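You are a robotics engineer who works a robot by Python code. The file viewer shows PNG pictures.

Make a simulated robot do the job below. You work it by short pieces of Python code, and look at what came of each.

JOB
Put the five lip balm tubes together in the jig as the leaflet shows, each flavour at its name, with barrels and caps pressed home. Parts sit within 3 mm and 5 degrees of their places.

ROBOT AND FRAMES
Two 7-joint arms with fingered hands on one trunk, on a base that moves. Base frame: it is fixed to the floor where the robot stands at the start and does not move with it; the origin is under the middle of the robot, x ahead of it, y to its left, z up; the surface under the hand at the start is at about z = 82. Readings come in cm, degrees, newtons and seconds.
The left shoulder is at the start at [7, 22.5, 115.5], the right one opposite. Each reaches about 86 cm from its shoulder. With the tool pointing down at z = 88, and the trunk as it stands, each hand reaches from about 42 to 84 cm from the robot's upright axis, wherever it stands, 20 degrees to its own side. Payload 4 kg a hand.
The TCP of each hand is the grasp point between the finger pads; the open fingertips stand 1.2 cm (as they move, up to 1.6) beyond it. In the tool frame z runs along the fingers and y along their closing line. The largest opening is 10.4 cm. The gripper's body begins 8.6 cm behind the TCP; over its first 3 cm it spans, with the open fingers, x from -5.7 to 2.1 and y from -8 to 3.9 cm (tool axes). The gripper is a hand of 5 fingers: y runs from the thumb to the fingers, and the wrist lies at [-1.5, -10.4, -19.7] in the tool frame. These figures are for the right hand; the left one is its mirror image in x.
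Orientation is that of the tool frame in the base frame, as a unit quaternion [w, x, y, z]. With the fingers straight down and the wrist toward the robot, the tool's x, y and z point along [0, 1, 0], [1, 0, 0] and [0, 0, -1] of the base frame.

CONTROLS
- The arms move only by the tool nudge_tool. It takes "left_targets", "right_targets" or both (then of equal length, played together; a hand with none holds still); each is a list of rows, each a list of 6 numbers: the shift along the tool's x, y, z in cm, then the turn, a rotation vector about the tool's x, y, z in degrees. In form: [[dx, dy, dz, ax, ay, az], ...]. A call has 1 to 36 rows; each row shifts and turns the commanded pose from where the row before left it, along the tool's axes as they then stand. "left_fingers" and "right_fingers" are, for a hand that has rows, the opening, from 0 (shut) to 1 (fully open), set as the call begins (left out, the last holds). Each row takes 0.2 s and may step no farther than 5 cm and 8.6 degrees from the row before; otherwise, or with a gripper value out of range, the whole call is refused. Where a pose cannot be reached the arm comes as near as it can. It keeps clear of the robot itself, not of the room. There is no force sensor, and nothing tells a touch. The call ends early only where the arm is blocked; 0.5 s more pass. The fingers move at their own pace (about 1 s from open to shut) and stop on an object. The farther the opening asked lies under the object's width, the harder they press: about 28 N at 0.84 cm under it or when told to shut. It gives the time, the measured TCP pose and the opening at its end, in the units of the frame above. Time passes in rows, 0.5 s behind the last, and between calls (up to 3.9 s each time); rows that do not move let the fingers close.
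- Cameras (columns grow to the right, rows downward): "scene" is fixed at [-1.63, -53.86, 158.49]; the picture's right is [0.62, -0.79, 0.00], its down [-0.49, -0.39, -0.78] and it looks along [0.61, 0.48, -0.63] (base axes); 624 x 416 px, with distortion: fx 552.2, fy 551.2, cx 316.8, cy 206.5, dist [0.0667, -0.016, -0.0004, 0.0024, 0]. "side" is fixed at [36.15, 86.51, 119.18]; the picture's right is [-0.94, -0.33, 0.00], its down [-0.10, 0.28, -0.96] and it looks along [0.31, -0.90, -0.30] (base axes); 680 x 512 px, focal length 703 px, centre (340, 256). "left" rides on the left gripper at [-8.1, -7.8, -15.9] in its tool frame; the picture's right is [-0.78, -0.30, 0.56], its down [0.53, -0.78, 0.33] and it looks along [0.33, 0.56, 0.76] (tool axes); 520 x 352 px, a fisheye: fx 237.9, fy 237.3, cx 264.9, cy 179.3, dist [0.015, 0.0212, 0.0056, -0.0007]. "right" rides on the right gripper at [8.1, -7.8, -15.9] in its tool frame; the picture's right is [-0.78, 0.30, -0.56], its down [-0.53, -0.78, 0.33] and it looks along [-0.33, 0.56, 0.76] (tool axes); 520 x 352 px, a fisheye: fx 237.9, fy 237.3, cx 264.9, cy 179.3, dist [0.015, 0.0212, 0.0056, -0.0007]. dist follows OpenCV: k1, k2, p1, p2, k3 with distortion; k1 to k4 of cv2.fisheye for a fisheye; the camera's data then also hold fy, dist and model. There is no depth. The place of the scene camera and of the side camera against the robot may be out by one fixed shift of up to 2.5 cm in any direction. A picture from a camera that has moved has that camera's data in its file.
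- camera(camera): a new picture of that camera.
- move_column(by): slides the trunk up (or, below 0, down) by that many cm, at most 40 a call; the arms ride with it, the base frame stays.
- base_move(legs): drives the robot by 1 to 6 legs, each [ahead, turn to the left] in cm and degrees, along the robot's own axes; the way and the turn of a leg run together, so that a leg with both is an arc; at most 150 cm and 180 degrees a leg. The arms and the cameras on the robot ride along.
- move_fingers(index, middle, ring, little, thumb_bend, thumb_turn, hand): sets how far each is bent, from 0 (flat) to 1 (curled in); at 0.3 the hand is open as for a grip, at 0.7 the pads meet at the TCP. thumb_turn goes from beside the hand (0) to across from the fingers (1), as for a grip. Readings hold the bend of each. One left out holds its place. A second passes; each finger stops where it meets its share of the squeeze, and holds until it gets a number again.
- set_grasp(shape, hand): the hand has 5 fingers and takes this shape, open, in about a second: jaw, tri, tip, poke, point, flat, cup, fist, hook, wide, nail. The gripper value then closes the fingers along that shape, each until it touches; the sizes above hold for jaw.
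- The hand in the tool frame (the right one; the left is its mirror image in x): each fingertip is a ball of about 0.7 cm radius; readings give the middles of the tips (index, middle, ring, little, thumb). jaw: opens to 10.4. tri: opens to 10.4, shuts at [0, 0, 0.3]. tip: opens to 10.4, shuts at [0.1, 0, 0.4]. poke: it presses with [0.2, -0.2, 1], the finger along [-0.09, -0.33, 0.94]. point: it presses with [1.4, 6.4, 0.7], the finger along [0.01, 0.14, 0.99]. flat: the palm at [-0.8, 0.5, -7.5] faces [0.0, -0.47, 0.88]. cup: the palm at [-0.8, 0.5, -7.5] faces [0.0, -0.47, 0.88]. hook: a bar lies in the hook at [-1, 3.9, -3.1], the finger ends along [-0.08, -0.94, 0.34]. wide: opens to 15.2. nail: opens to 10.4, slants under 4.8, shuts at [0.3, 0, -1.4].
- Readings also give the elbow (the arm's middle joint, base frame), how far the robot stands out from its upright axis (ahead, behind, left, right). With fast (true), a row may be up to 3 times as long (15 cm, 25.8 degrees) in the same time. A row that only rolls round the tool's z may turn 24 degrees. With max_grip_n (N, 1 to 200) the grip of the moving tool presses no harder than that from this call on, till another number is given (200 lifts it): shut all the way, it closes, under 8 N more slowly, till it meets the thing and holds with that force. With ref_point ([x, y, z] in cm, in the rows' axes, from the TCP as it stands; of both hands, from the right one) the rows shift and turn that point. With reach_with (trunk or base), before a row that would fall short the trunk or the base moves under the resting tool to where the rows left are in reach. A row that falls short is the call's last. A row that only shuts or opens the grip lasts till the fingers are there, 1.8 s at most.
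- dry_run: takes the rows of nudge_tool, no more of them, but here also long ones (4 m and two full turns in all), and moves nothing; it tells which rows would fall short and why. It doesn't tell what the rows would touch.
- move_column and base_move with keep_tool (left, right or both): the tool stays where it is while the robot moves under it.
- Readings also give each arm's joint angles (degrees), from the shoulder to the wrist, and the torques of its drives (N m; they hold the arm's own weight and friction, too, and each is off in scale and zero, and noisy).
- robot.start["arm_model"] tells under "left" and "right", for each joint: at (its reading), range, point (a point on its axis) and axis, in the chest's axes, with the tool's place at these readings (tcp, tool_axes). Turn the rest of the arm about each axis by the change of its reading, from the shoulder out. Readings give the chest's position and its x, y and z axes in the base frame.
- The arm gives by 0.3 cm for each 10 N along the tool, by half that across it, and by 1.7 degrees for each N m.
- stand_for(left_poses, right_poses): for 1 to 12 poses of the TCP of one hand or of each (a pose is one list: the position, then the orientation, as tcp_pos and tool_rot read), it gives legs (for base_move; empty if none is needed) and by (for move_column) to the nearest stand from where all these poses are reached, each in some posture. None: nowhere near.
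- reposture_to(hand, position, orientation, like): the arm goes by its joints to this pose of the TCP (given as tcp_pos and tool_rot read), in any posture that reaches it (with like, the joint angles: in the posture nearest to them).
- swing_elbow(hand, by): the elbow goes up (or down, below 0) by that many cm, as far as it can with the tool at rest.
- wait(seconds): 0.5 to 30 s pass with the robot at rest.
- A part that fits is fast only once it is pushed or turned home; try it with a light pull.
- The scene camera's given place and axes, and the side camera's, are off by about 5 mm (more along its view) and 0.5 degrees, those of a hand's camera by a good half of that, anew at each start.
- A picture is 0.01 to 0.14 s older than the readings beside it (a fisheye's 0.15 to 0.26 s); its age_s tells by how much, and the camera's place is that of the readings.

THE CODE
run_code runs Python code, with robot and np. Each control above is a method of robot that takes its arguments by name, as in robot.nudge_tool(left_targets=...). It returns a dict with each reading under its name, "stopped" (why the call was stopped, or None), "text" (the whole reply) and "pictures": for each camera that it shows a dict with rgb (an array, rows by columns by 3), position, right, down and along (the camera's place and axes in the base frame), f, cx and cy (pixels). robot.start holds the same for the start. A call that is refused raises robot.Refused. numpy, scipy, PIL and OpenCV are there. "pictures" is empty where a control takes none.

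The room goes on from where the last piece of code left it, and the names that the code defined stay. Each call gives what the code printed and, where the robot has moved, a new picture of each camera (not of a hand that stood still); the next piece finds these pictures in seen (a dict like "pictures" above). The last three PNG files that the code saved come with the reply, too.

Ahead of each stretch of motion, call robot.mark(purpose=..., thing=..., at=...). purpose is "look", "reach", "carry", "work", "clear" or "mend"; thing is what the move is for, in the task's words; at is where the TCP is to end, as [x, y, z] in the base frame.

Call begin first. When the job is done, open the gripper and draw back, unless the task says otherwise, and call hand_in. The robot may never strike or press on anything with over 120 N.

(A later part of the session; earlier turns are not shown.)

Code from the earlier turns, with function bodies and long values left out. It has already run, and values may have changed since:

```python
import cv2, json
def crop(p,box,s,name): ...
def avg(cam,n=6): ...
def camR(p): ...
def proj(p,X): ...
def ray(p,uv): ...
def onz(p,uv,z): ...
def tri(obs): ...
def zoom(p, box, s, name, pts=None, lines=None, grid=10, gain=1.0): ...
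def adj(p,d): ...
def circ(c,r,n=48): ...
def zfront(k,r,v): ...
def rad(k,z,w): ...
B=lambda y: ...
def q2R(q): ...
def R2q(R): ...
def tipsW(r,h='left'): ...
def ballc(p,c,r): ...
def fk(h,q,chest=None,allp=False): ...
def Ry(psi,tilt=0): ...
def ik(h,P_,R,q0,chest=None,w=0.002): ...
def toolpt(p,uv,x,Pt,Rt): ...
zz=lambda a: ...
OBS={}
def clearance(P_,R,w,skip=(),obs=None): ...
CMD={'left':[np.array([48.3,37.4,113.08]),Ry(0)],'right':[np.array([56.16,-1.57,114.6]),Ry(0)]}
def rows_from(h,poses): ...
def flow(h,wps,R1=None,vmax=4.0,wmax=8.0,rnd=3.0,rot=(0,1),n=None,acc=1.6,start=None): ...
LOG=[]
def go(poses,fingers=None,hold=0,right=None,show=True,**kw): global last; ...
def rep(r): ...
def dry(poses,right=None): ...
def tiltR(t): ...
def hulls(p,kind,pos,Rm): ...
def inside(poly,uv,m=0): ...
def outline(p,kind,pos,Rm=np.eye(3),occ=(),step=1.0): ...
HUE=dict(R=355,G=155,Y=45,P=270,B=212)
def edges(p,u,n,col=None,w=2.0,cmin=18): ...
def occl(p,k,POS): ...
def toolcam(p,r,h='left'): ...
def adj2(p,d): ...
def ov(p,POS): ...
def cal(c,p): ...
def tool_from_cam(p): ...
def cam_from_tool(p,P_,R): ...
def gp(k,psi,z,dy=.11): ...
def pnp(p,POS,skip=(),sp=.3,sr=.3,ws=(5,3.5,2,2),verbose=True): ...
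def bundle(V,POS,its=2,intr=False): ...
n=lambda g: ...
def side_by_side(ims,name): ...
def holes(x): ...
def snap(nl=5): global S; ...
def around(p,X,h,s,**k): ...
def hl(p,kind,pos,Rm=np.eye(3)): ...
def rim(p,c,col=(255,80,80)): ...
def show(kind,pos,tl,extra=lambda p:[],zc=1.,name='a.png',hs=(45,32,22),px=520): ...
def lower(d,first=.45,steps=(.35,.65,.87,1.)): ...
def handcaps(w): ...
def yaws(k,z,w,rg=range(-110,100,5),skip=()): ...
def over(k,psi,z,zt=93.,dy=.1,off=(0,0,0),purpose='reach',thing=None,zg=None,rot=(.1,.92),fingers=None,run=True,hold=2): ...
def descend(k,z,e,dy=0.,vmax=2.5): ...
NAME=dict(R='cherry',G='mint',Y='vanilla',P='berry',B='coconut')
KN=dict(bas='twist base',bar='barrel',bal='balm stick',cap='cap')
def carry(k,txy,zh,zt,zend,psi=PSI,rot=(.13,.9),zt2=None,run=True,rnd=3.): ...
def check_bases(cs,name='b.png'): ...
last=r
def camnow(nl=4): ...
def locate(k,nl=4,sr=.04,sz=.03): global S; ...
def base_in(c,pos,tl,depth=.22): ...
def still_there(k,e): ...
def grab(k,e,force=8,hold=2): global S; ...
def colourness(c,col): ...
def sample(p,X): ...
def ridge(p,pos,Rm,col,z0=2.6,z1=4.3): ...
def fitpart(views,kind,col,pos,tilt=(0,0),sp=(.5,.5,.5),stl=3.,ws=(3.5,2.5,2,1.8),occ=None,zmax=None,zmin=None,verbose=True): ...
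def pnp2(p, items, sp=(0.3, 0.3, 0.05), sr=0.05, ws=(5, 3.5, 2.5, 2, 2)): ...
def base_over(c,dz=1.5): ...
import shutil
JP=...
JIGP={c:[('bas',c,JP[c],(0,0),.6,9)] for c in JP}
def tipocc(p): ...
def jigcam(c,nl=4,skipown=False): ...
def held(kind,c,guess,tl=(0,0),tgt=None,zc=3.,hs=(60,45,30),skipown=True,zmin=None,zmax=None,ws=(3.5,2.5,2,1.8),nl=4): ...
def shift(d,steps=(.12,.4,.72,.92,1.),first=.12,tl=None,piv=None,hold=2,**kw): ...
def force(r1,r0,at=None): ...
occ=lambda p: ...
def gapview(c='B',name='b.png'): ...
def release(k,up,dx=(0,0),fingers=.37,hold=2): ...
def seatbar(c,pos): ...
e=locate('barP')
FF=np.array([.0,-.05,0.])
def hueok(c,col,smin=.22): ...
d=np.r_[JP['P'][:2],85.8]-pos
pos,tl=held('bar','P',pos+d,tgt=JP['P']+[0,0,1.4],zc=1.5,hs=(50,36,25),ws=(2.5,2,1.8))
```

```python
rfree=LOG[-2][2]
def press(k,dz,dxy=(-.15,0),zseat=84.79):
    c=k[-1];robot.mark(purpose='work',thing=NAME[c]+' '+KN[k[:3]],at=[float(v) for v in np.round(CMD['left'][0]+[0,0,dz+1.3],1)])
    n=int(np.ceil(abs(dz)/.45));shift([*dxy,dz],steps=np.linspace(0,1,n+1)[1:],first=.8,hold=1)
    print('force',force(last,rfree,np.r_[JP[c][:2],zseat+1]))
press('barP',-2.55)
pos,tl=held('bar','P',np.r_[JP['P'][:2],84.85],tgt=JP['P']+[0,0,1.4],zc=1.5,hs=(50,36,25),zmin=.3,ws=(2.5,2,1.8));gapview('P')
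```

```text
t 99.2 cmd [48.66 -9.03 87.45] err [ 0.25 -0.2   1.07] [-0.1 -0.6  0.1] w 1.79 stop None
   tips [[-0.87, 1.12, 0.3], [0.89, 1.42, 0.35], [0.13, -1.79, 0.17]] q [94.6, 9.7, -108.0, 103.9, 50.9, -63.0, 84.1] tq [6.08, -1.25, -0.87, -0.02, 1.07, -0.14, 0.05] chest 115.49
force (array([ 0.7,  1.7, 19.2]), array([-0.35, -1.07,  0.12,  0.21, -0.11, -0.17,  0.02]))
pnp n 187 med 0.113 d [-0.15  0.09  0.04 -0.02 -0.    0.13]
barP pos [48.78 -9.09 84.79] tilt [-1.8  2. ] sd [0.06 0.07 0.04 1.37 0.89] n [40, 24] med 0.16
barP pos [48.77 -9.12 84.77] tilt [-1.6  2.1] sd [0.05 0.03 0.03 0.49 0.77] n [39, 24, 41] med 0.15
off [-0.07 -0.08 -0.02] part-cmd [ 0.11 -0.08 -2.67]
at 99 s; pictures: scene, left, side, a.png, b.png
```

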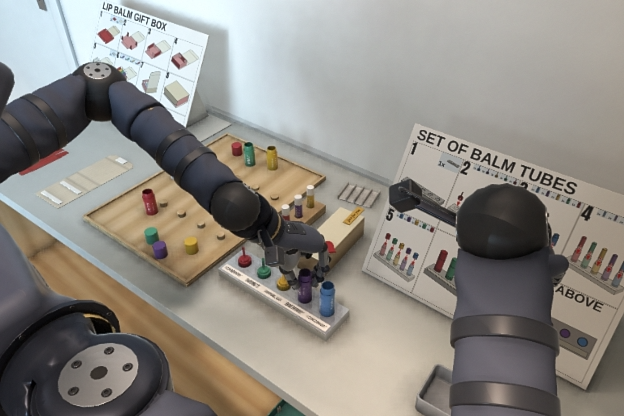

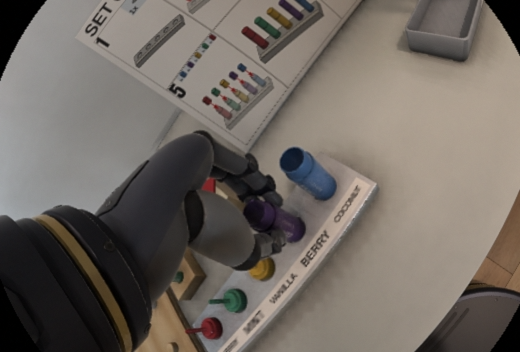

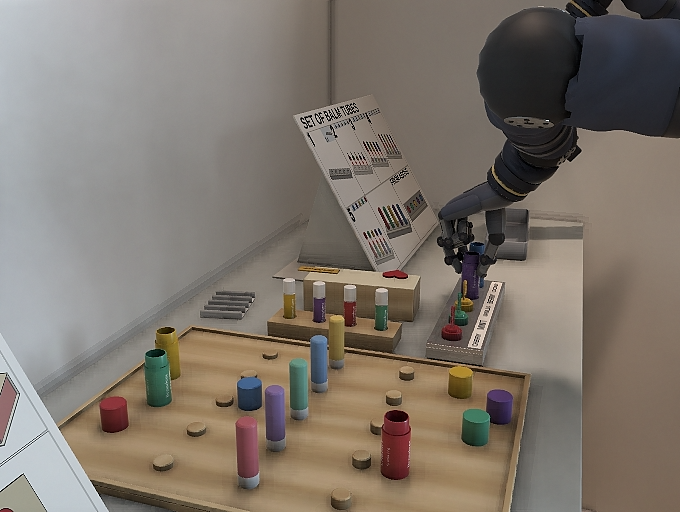

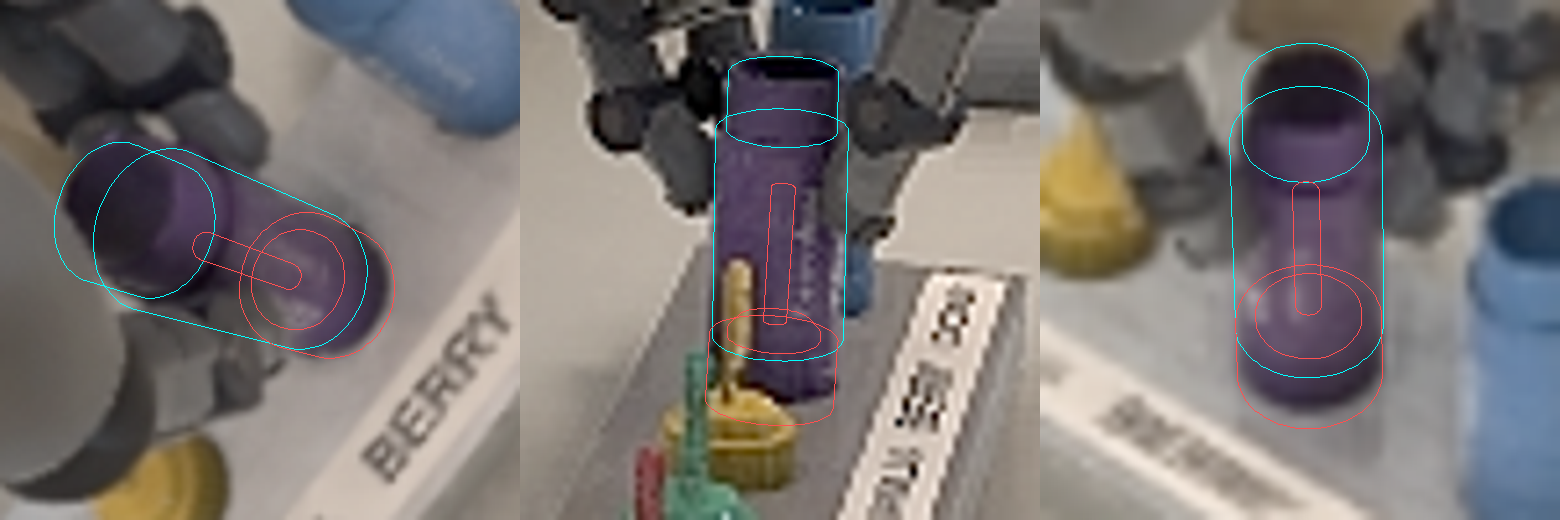

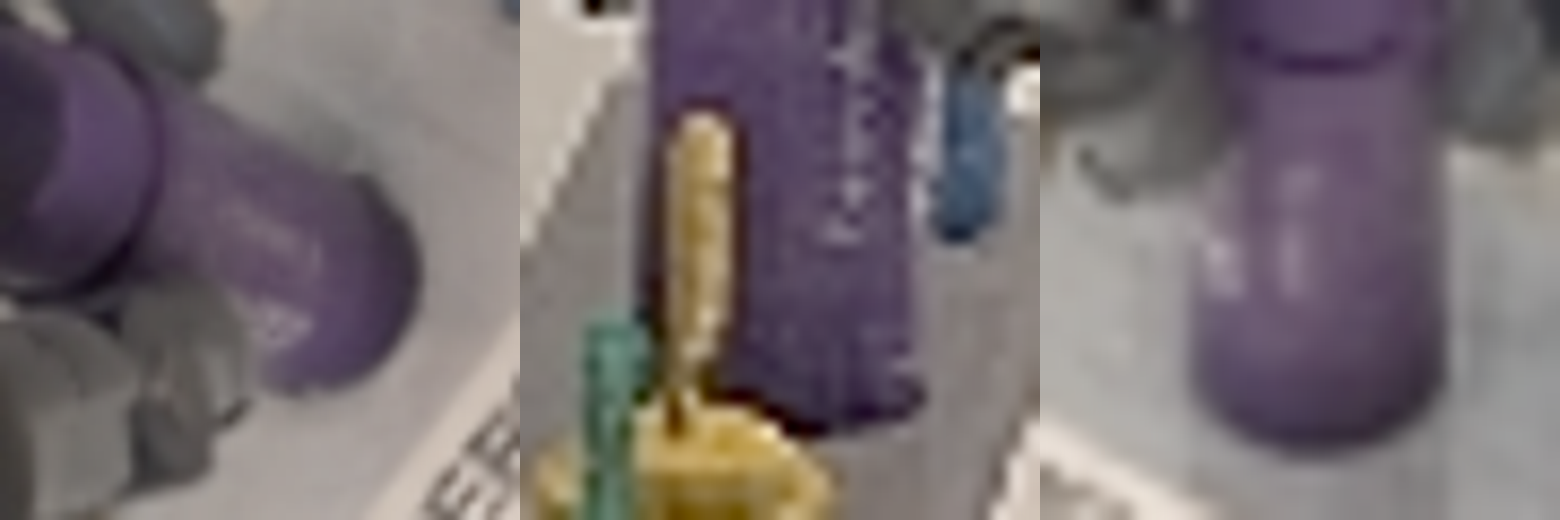

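```python
def after_bar(c):
    pos,tl=held('bar',c,np.r_[JP[c][:2],84.79],tgt=JP[c]+[0,0,1.4],zc=1.5,hs=(50,36,25),zmin=.3,ws=(2.5,2,1.8));shutil.copy('a.png','g.png')
    assert abs(pos[2]-84.78)<.1 and np.abs(tl).max()<2
    seatbar(c,pos+tiltR(tl)@[0,0,2.5])
release('barP',1.25,(.1,0));after_bar('P')
r=over('barY',-12,91.5,zt=94.5,zg=86.7,dy=0,thing='vanilla barrel',off=(-.25,.15,0));e=locate('barY')
```

```text
t 100.5 cmd [48.76 -9.03 88.7 ] err [ 0.09 -0.1  -0.03] [0.  0.2 0.3] w 3.95 stop None
   tips [[-0.84, 2.53, 0.44], [0.91, 2.55, 0.37], [0.04, -2.67, 0.29]] q [95.1, 9.6, -108.3, 104.0, 51.9, -62.9, 84.0] tq [14.69, 0.13, 5.76, -1.16, -0.62, 0.07, 0.11] chest 115.69
pnp n 191 med 0.128 d [-0.13  0.01 -0.07  0.12  0.01  0.01]
barP pos [48.84 -8.99 84.8 ] tilt [1.  0.3] sd [0.06 0.07 0.03 1.16 0.93] n [92, 51] med 0.22
barP pos [48.86 -9.03 84.78] tilt [ 0.6 -0.1] sd [0.05 0.03 0.03 0.49 0.79] n [91, 55, 81] med 0.19
off [ 0.02  0.01 -0.01] part-cmd [ 0.1   0.01 -3.92]
15 rows, clearance (np.float64(3.5656944892991085), 'jP')
t 104.1 cmd [77.45 25.1  91.5 ] err [ 0.27 -0.04 -0.22] [ 0.1 -0.1  0.2] w 3.97 stop None
   tips [[-0.84, 2.53, 0.44], [0.83, 2.74, 0.42], [0.04, -2.67, 0.29]] q [90.2, 25.8, -102.2, 42.3, 95.8, -45.1, 5.4] tq [19.7, 0.37, 3.68, -1.36, -0.05, 0.76, 0.15] chest 115.44
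pnp n 213 med 0.166 d [-0.27  0.12  0.02 -0.01 -0.34  0.14 -0.12]
tool-cmd [ 0.23  0.02 -0.24] [ 0.02 -0.39  0.26] tool-reading [-0.04  0.06 -0.02] part in tool [-0.18 -0.    8.66]
at 104 s; pictures: scene, left, side, g.png, a.png
```

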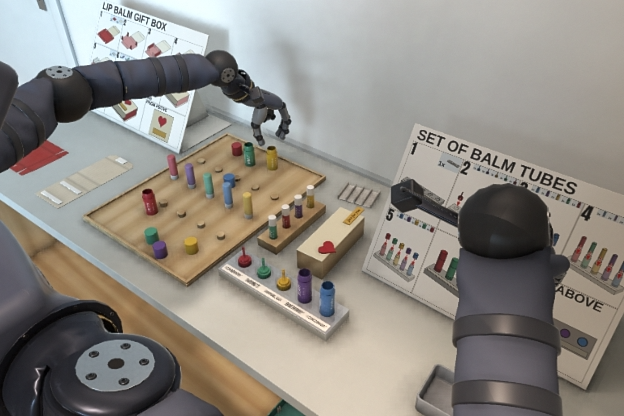

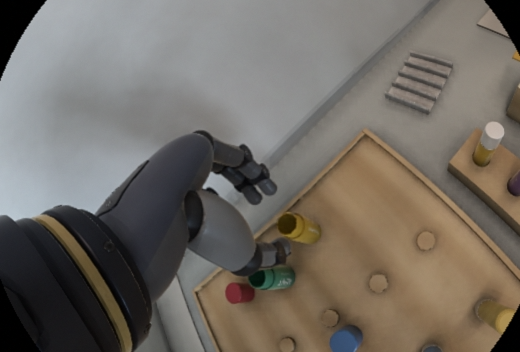

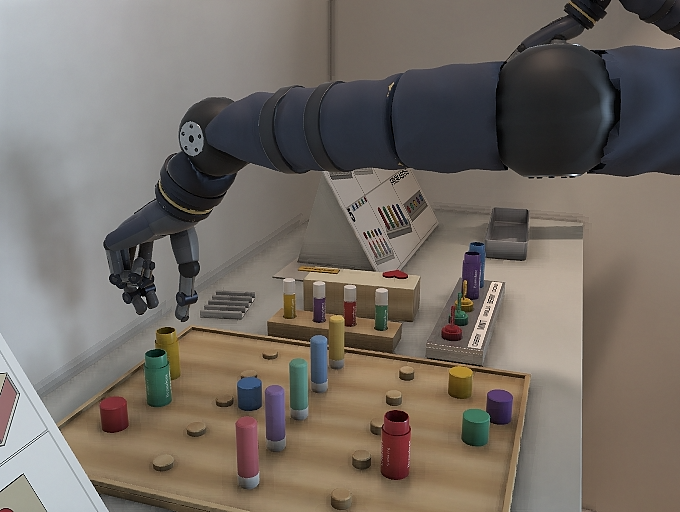

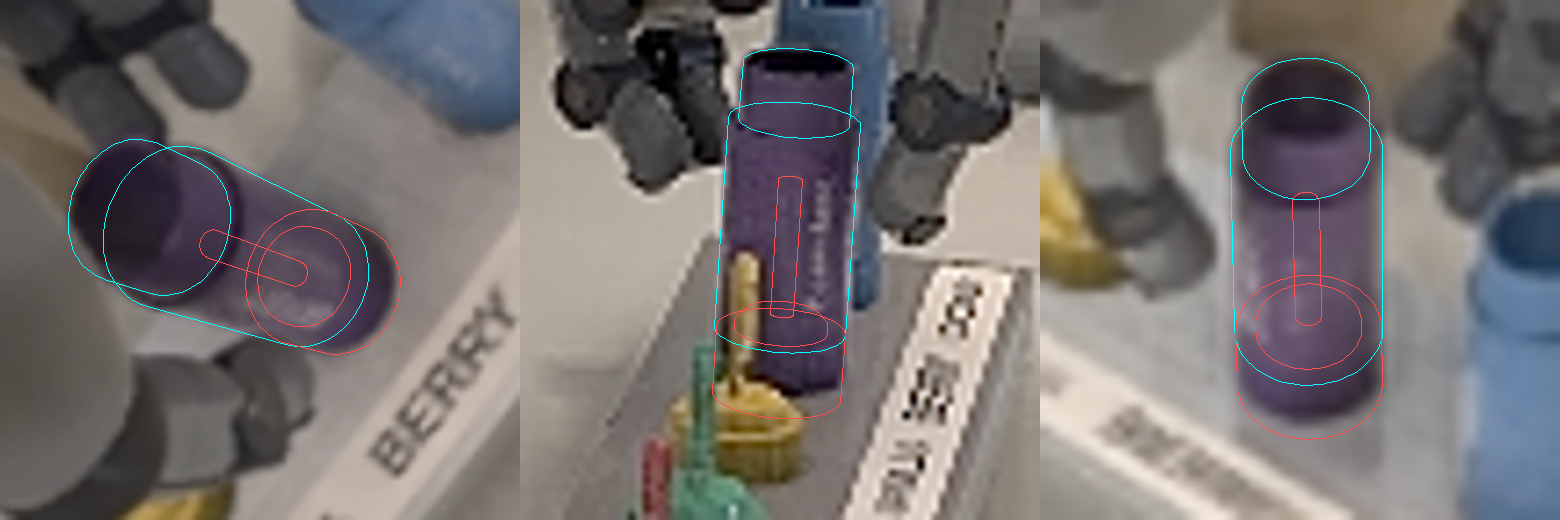

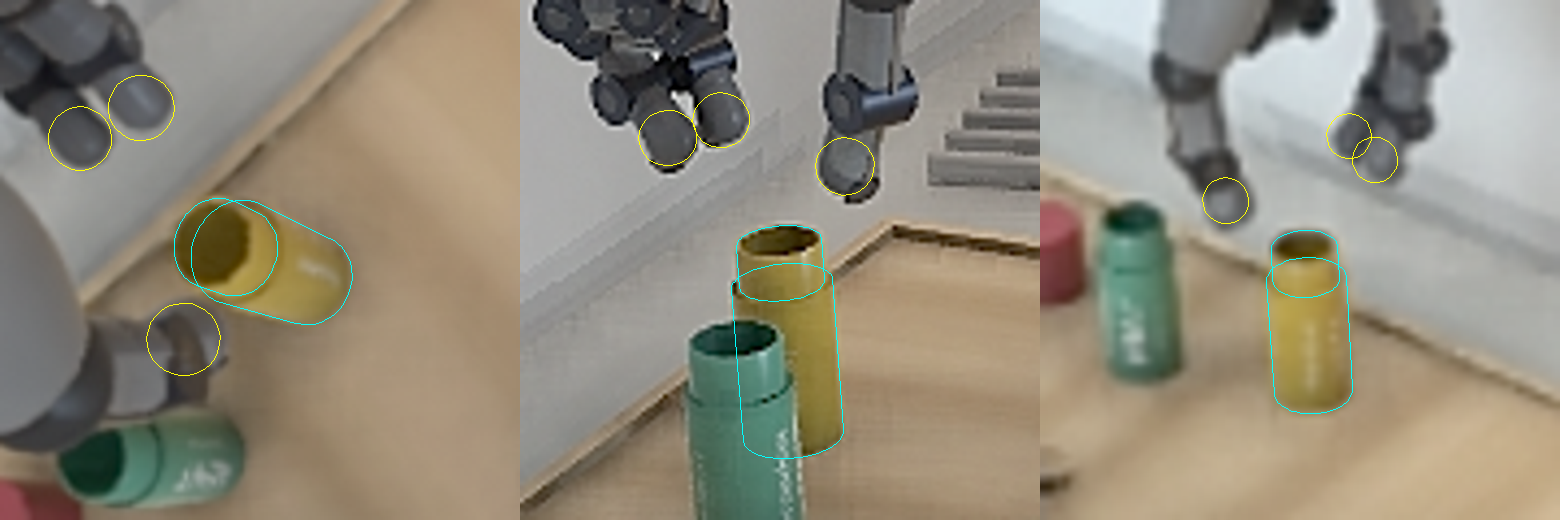

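```python
def take_bar(c,e,zt=96.):
    global rfree
    k='bar'+c
    descend(k,86.65,e,dy=-.1);a=grab(k,e,force=20);shutil.copy('a.png','g.png')
    assert 1.2<last['left_grip_width']<2.4
    carry(k,JP[c][:2],92.9,zt,88.8,zt2=95.5,rnd=2.5,rot=(.14,.9));rfree=last
    return held('bar',c,CMD['left'][0]+FF-[0,0,4.1],tgt=JP[c]+[0,0,1.4],zc=1.5)
e[2]=-.15
pos,tl=take_bar('Y',e)
```

```text
t 105.4 cmd [77.57 24.91 86.8 ] err [ 0.09  0.15 -0.08] [-0.  -0.2  0.2] w 3.97 stop None
   tips [[-0.84, 2.53, 0.44], [0.83, 2.74, 0.42], [0.04, -2.67, 0.29]] q [85.2, 24.5, -100.9, 39.4, 94.8, -41.5, 3.9] tq [18.67, -0.1, 3.48, -1.68, 0.04, 0.84, 0.06] chest 115.44
colour share 1.0
t 107.1 cmd [77.57 24.91 86.8 ] err [ 0.09  0.17 -0.11] [ 0.1 -0.1  0.2] w 1.66 stop None
   tips [[-0.93, 1.48, 0.38], [0.74, 1.43, 0.39], [-0.02, -1.86, 0.34]] q [85.2, 24.6, -100.9, 39.4, 94.8, -41.5, 3.9] tq [19.34, 0.18, 3.61, -1.73, 0.05, 0.76, 0.1] chest 115.44
pnp n 148 med 0.134 d [-0.06  0.03  0.04  0.01 -0.01  0.2  -0.17]
tool-cmd [ 0.17  0.16 -0.16] part in tool [-0.13 -0.01  4.04]
15 rows, clearance (np.float64(2.373250816826231), 'jP')
t 110.7 cmd [48.83 -3.98 92.9 ] err [ 0.2   0.05 -0.08] [-0.2 -0.1 -0. ] w 1.71 stop None
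   tips [[-0.93, 1.48, 0.38], [0.99, 1.52, 0.33], [-0.04, -1.65, 0.26]] q [102.5, 19.3, -108.3, 112.2, 57.4, -61.3, 80.8] tq [14.53, -0.16, 5.93, -1.88, -0.49, 0.11, 0.1] chest 115.15
pnp n 227 med 0.142 d [-0.16  0.27 -0.03 -0.25  0.   -0.01]
barY pos [49.12 -3.81 88.7 ] tilt [ 1.7 -0.8] sd [0.02 0.03 0.02 0.65 0.52] n [104, 79] med 0.13
barY pos [49.12 -3.78 88.72] tilt [ 1.7 -0.4] sd [0.02 0.03 0.02 0.36 0.34] n [101, 79, 108] med 0.21
off [0.29 0.25 3.93] part-cmd [ 0.29  0.2  -4.18]
at 111 s; pictures: scene, left, side, g.png, a.png
```

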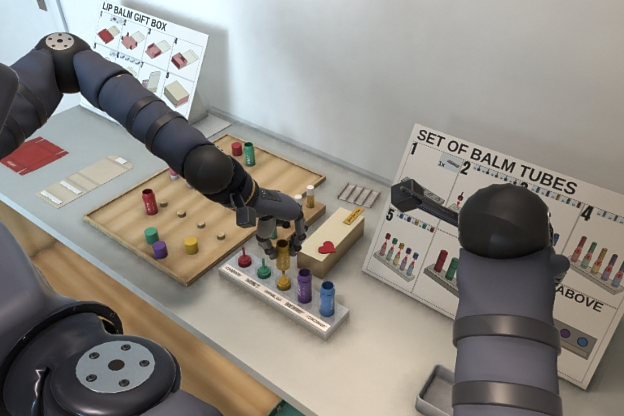

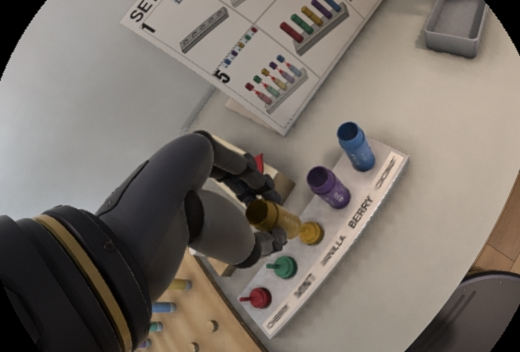

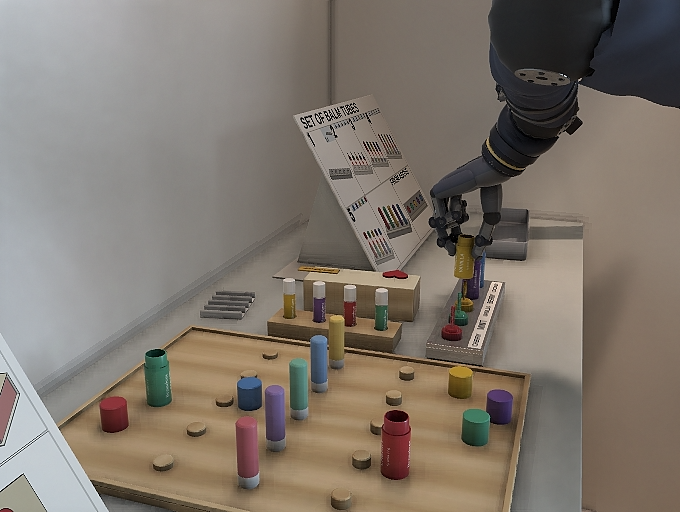

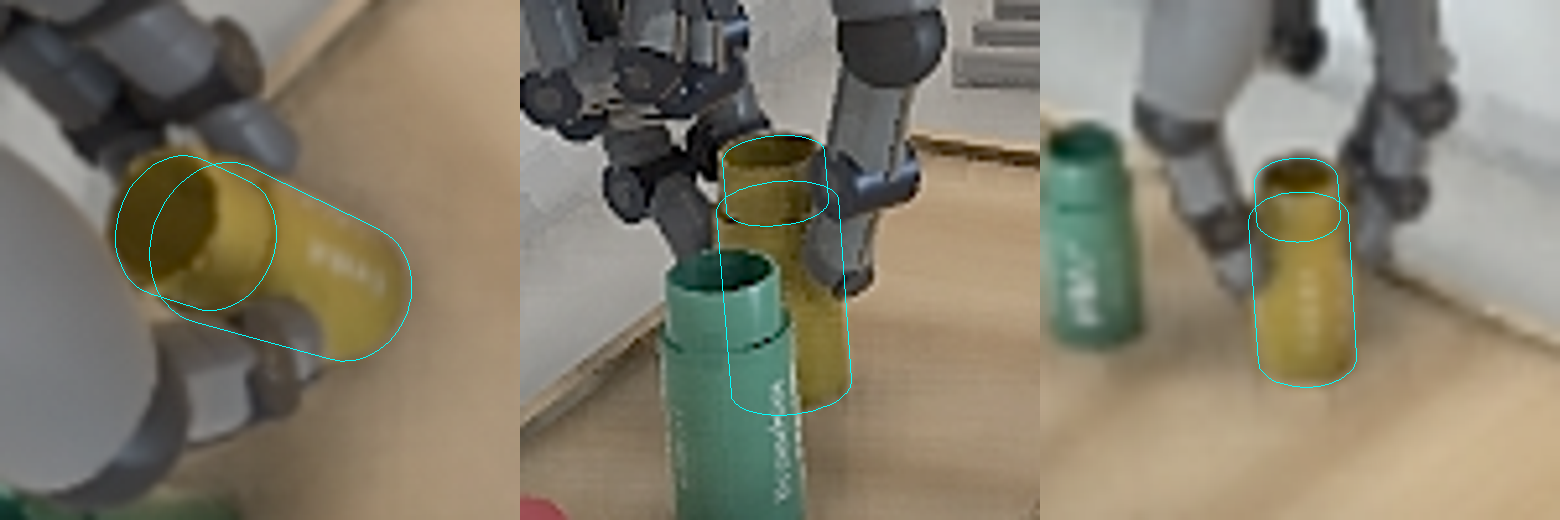

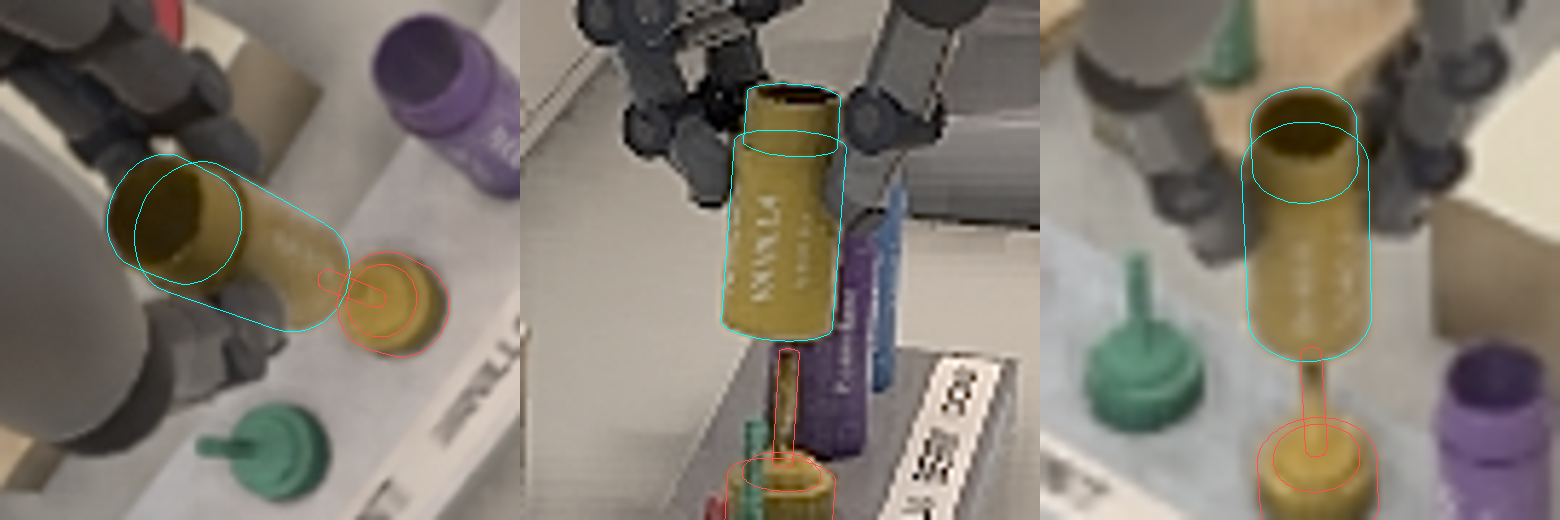

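```python
def bar_near(c,pos,tl):
    global rfree
    d=np.r_[JP[c][:2],86.3]-pos
    shift(d,tl=np.array(tl)*.85 if np.hypot(*tl)>1 else None,piv=pos,first=.4);print('force',force(last,rfree))
    return held('bar',c,pos+d,tgt=JP[c]+[0,0,1.4],zc=1.5,hs=(50,36,25),ws=(2.5,2,1.8))
pos,tl=bar_near('Y',pos,tl)
```

```text
t 112.4 cmd [48.56 -4.12 90.49] err [ 0.15 -0.07  0.16] [ 0.1 -0.1  0.3] w 1.66 stop None
   tips [[-0.99, 1.39, 0.34], [0.88, 1.58, 0.39], [0.12, -1.72, 0.37]] q [100.3, 19.0, -109.8, 112.1, 53.7, -59.7, 83.6] tq [12.81, -0.34, 4.8, -0.8, -0.24, 0.06, 0.11] chest 115.12
force (array([0.9, 0. , 2.9]), array([-0.28,  0.22,  0.  ,  0.52, -0.15, -0.05,  0.03]))
pnp n 255 med 0.144 d [-0.08  0.07  0.01 -0.09  0.01  0.01]
barY pos [48.86 -4.18 86.68] tilt [2.2 0.6] sd [0.03 0.04 0.02 0.78 0.53] n [95, 76] med 0.18
barY pos [48.89 -4.16 86.69] tilt [ 2.3 -0. ] sd [0.02 0.02 0.02 0.31 0.34] n [98, 76, 104] med 0.2
off [ 0.06 -0.13  1.9 ] part-cmd [ 0.33 -0.04 -3.8 ]
at 112 s; pictures: scene, left, side, a.png
```

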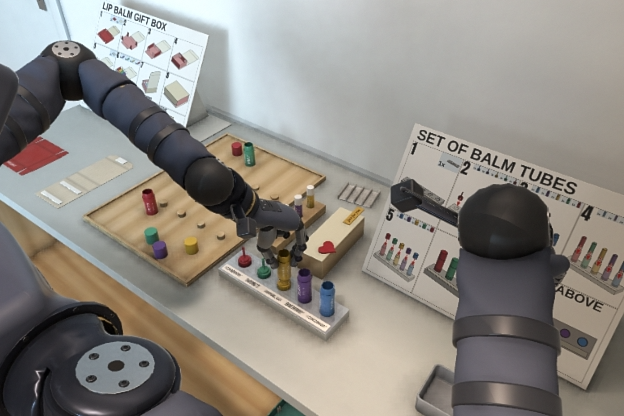

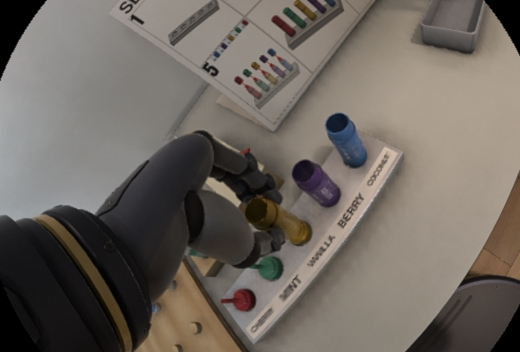

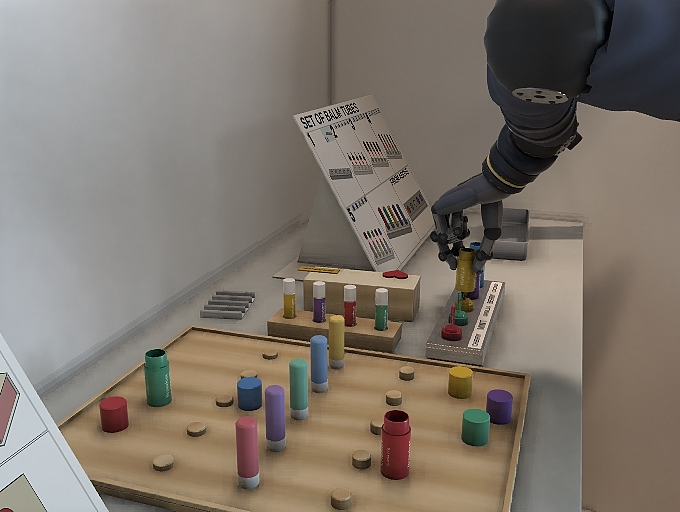

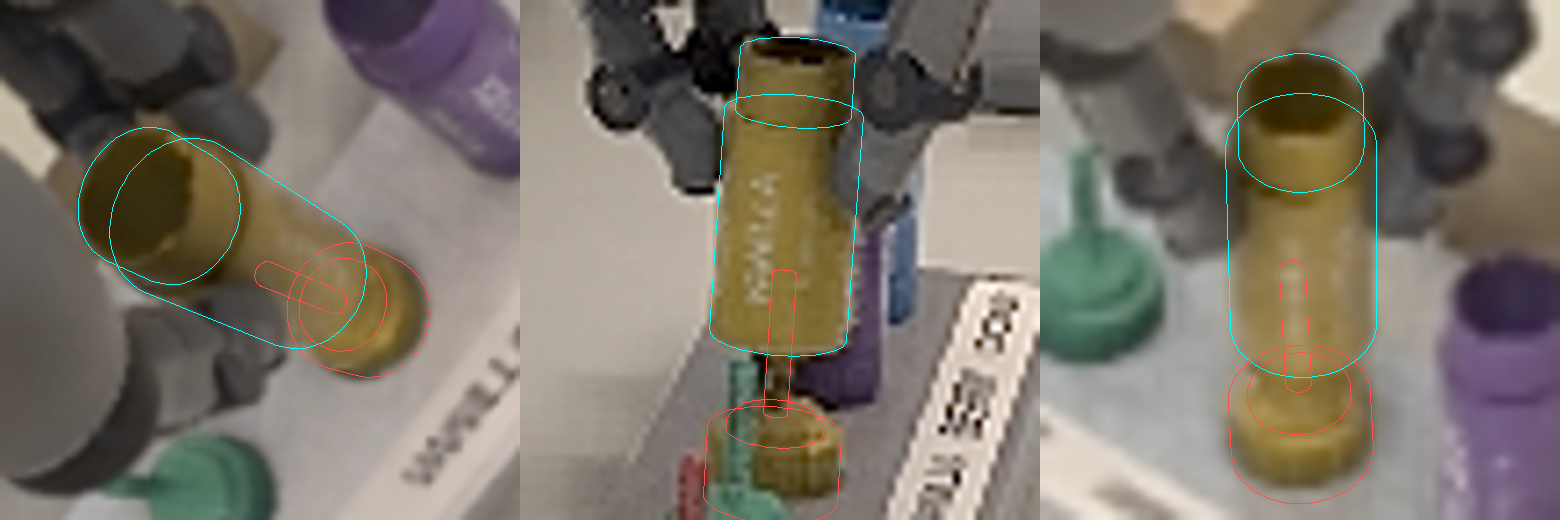

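```python
def press(k,dz,dxy0=(0,0),dxy=(-.15,0.03),zseat=84.79):
    c=k[-1];robot.mark(purpose='work',thing=NAME[c]+' '+KN[k[:3]],at=[float(v) for v in np.round(CMD['left'][0]+[0,0,dz+1.3],1)])
    n=int(np.ceil(abs(dz)/.5));P0,R0=CMD['left']
    go([(P0+np.r_[np.array(dxy0)*min(1,(i+1)/2)+np.array(dxy)*min(1,(i+1)/3),dz*(i+1)/n],R0) for i in range(n)],hold=1)
    print('force',force(last,rfree,np.r_[JP[c][:2],zseat+1]))
def bar_home(c):
    pos,tl=held('bar',c,np.r_[JP[c][:2],84.85],tgt=JP[c]+[0,0,1.4],zc=1.5,hs=(50,36,25),zmin=.3,ws=(2.5,2,1.8));gapview(c);return pos,tl
press('barY',-3.08,(-.03,.24));pos,tl=bar_home('Y')
```

```text
t 114.2 cmd [48.38 -3.85 87.41] err [ 0.19 -0.11  1.16] [-0.4 -0.8  0.1] w 1.8 stop None
   tips [[-0.98, 1.41, 0.44], [0.84, 1.53, 0.3], [-0.02, -1.75, 0.25]] q [97.1, 19.2, -110.9, 112.0, 48.7, -59.3, 85.3] tq [5.71, -1.3, -1.51, 1.07, 1.62, -0.14, 0.0] chest 115.11
force (array([ 3.7, -0.3, 18. ]), array([-0.18,  0.32, -0.13,  0.7 , -0.18, -0.06,  0.06]))
pnp n 256 med 0.13 d [-0.06  0.06 -0.02 -0.19 -0.    0.01]
barY pos [48.68 -4.21 84.79] tilt [-1.5  1.2] sd [0.04 0.08 0.03 1.25 0.81] n [62, 43] med 0.16
barY pos [48.69 -4.13 84.82] tilt [0.4 0.6] sd [0.04 0.09 0.05 1.28 0.78] n [62, 41, 63] med 0.3
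off [-0.14 -0.1   0.03] part-cmd [ 0.31 -0.28 -2.59]
at 114 s; pictures: scene, left, side, a.png, b.png
```

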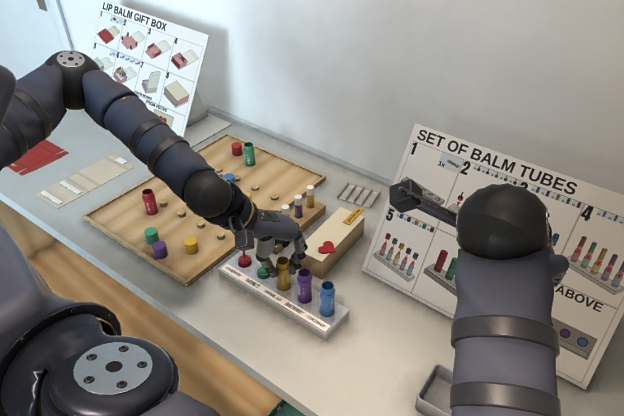

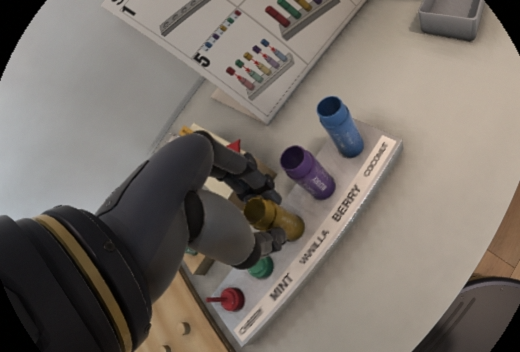

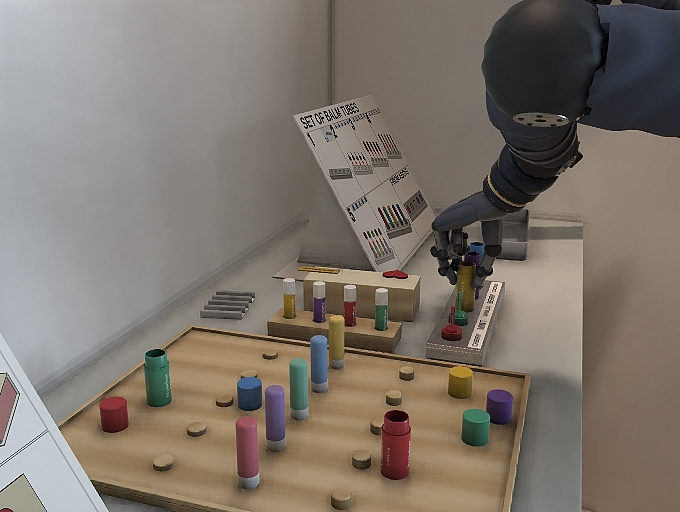

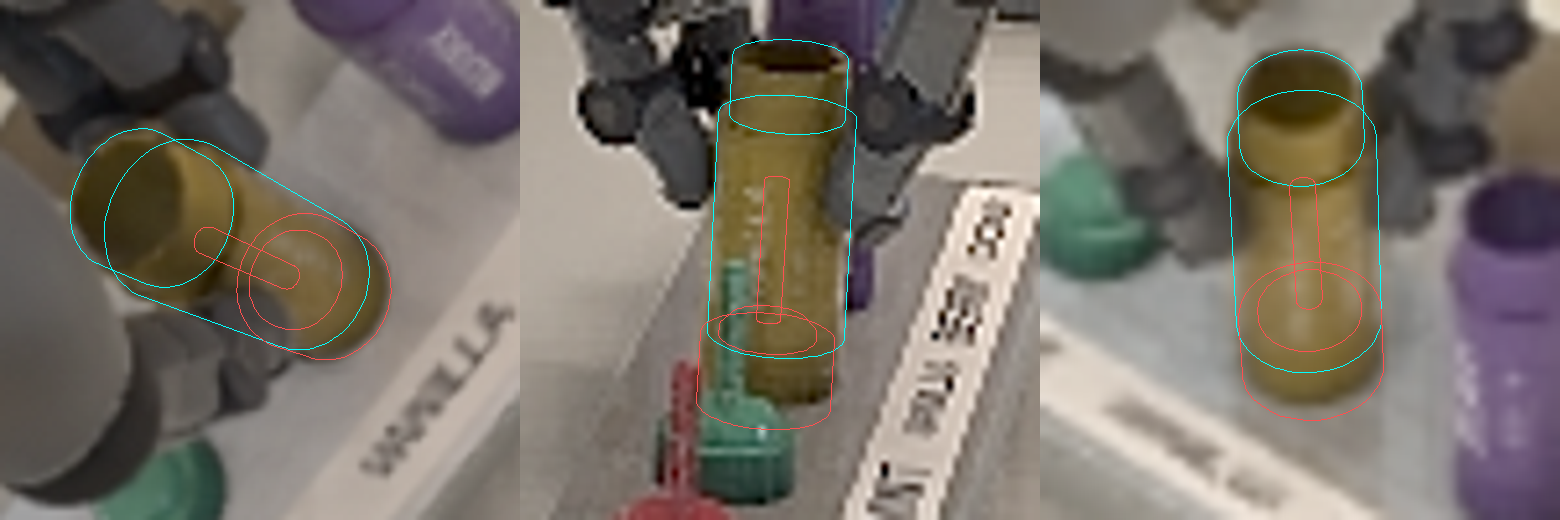

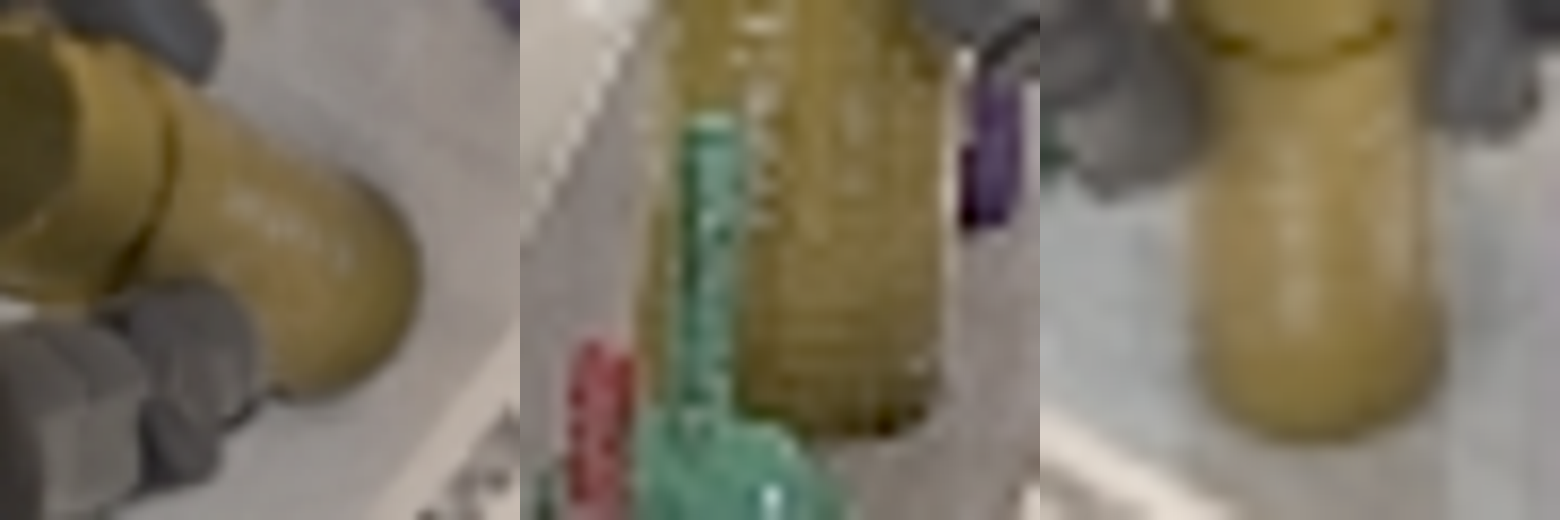

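```python
release('barY',1.25,(.15,0));after_bar('Y')
r=over('barG',-20,91.5,zt=94.5,zg=86.7,dy=0,thing='mint barrel',off=(-.2,0,0));e=locate('barG')
```

```text
t 115.5 cmd [48.53 -3.85 88.66] err [ 0.23  0.04 -0.04] [ 0.1 -0.1  0.1] w 3.92 stop None
   tips [[-0.89, 2.61, 0.38], [0.98, 2.59, 0.32], [-0.03, -2.65, 0.26]] q [97.4, 19.1, -111.5, 111.8, 49.7, -58.9, 85.1] tq [14.02, -0.16, 5.51, -0.89, -0.6, 0.07, 0.12] chest 115.53
pnp n 242 med 0.13 d [-0.26  0.03 -0.04 -0.14  0.02  0.01]
barY pos [48.58 -4.06 84.78] tilt [-1.8  1.4] sd [0.06 0.08 0.03 1.23 0.85] n [85, 67] med 0.18
barY pos [48.62 -4.   84.77] tilt [-0.9  0.7] sd [0.04 0.07 0.02 0.93 0.65] n [92, 65, 92] med 0.25
off [-0.21  0.03 -0.02] part-cmd [ 0.09 -0.15 -3.89]
14 rows, clearance (np.float64(3.927680404108467), 'jY')
t 118.8 cmd [75.24 30.41 91.5 ] err [-0.18 -0.07 -0.2 ] [0.3 0.  0.2] w 3.89 stop None
   tips [[-0.89, 2.61, 0.38], [0.98, 2.59, 0.32], [0.01, -2.82, 0.3]] q [90.0, 34.4, -100.3, 46.6, 103.6, -46.1, -11.1] tq [18.77, 0.62, 4.08, -1.25, 0.12, 0.81, 0.15] chest 115.34
pnp n 210 med 0.105 d [ 0.13 -0.05  0.11  0.01 -0.03  0.24 -0.12]
tool-cmd [ 0.09 -0.15 -0.18] [ 0.14 -0.01  0.35] tool-reading [ 0.27 -0.08  0.02] part in tool [0.16 0.06 8.72]
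at 119 s; pictures: scene, left, side, g.png, a.png
```

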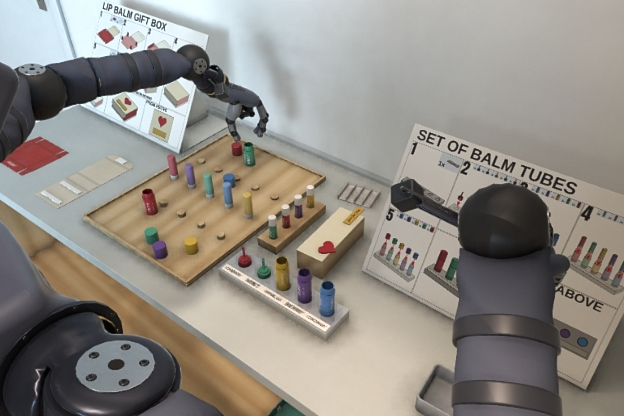

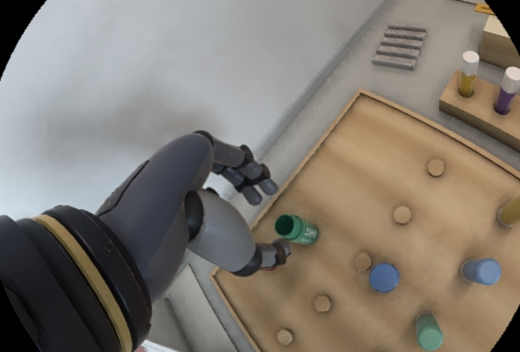

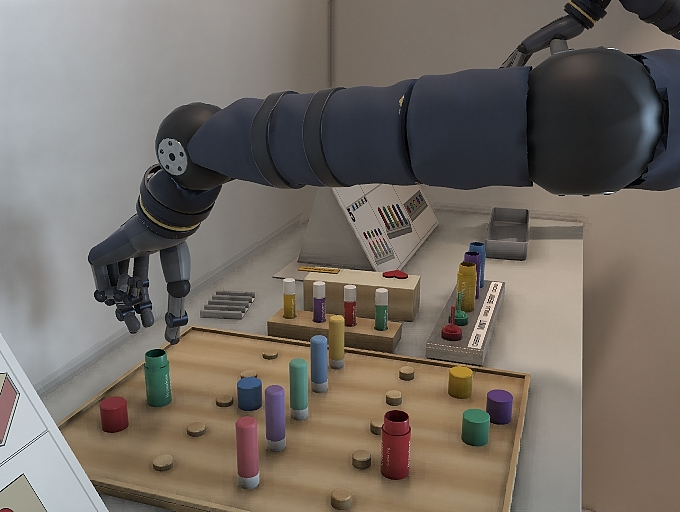

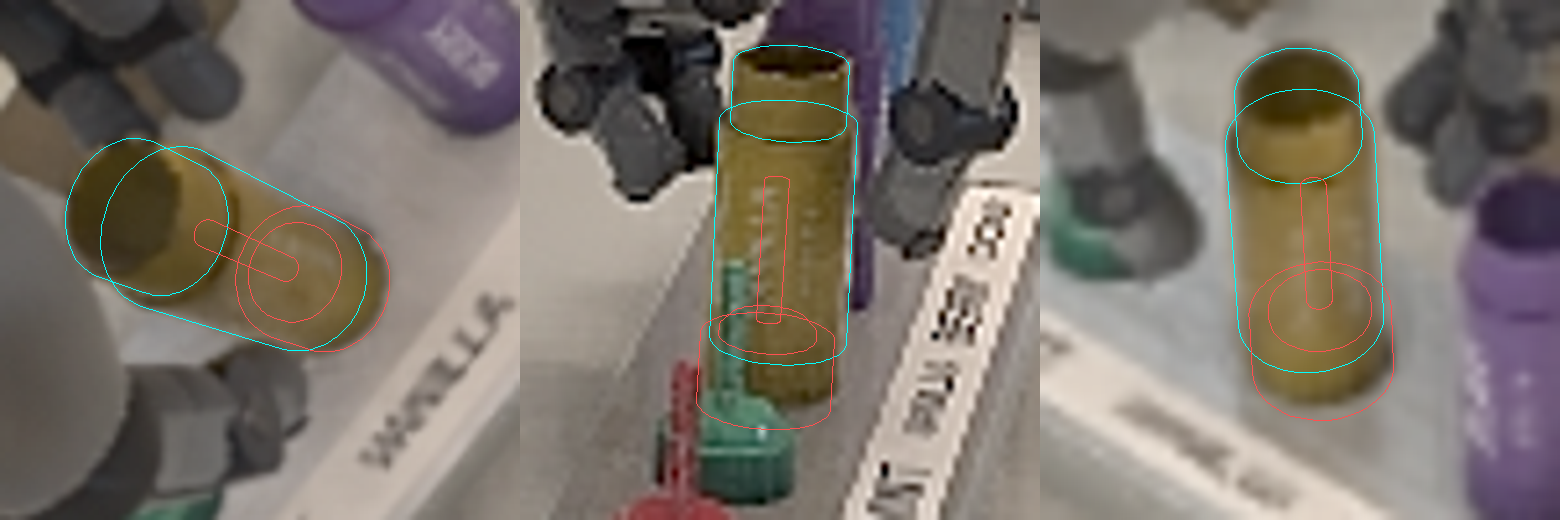

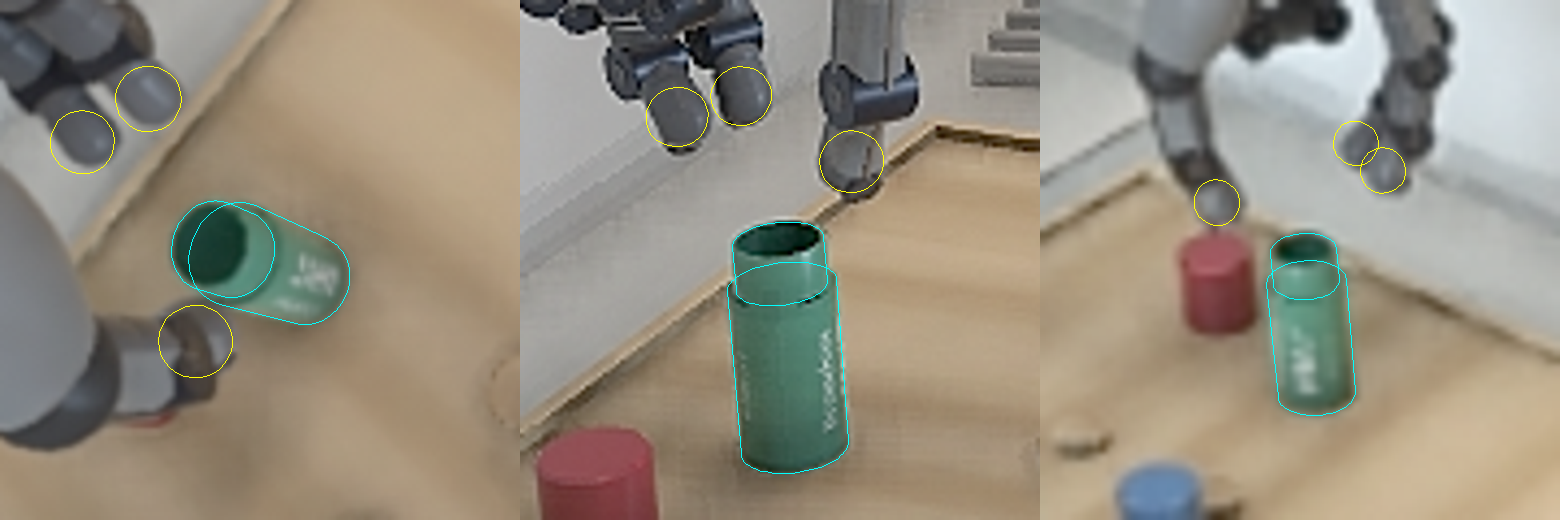

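```python
e[2]=-.15;FF=np.array([.1,0,0.])
pos,tl=take_bar('G',e)
```

```text
t 120.1 cmd [75.44 30.53 86.8 ] err [0.03 0.01 0.01] [0.3 0.  0.2] w 3.89 stop None
   tips [[-0.89, 2.61, 0.38], [0.98, 2.59, 0.32], [0.01, -2.82, 0.3]] q [84.7, 32.3, -99.2, 41.9, 104.9, -42.5, -15.1] tq [18.42, 0.81, 3.55, -1.26, 0.18, 0.76, 0.16] chest 115.4
colour share 1.0
t 121.6 cmd [75.44 30.53 86.8 ] err [0.02 0.03 0.02] [0.3 0.  0.2] w 1.69 stop None
   tips [[-0.77, 1.38, 0.41], [1.03, 1.42, 0.31], [-0.05, -1.87, 0.19]] q [84.8, 32.3, -99.2, 42.0, 104.9, -42.5, -15.0] tq [17.86, 0.34, 3.81, -1.35, 0.26, 0.72, 0.12] chest 115.4
pnp n 91 med 0.072 d [ 0.07  0.33  0.01 -1.26  0.    0.65  0.07]
tool-cmd [ 0.19  0.05 -0.17] part in tool [-0.15 -0.15  4.03]
14 rows, clearance (np.float64(2.229165930237536), 'jY')
t 124.9 cmd [48.64  0.9  92.9 ] err [-0.05 -0.14  0.15] [-0.2  0.1  0.3] w 1.41 stop None
   tips [[-0.85, 1.34, 0.36], [0.9, 1.27, 0.4], [-0.03, -1.94, 0.21]] q [105.1, 27.1, -111.4, 117.7, 57.1, -58.4, 79.7] tq [13.15, 0.59, 5.44, -1.86, -0.67, 0.14, 0.07] chest 115.39
pnp n 262 med 0.151 d [ 0.2   0.02 -0.02 -0.02  0.55  0.19]
barG pos [48.48  0.56 88.89] tilt [-0.4  0.7] sd [0.02 0.07 0.02 1.7  0.65] n [114, 36] med 0.15
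barG pos [48.47  0.6  88.91] tilt [-0.   1.2] sd [0.02 0.04 0.02 0.63 0.53] n [107, 31, 37] med 0.17
off [-0.27 -0.3   4.12] part-cmd [-0.17 -0.3  -3.99]
at 125 s; pictures: scene, left, side, g.png, a.png
```

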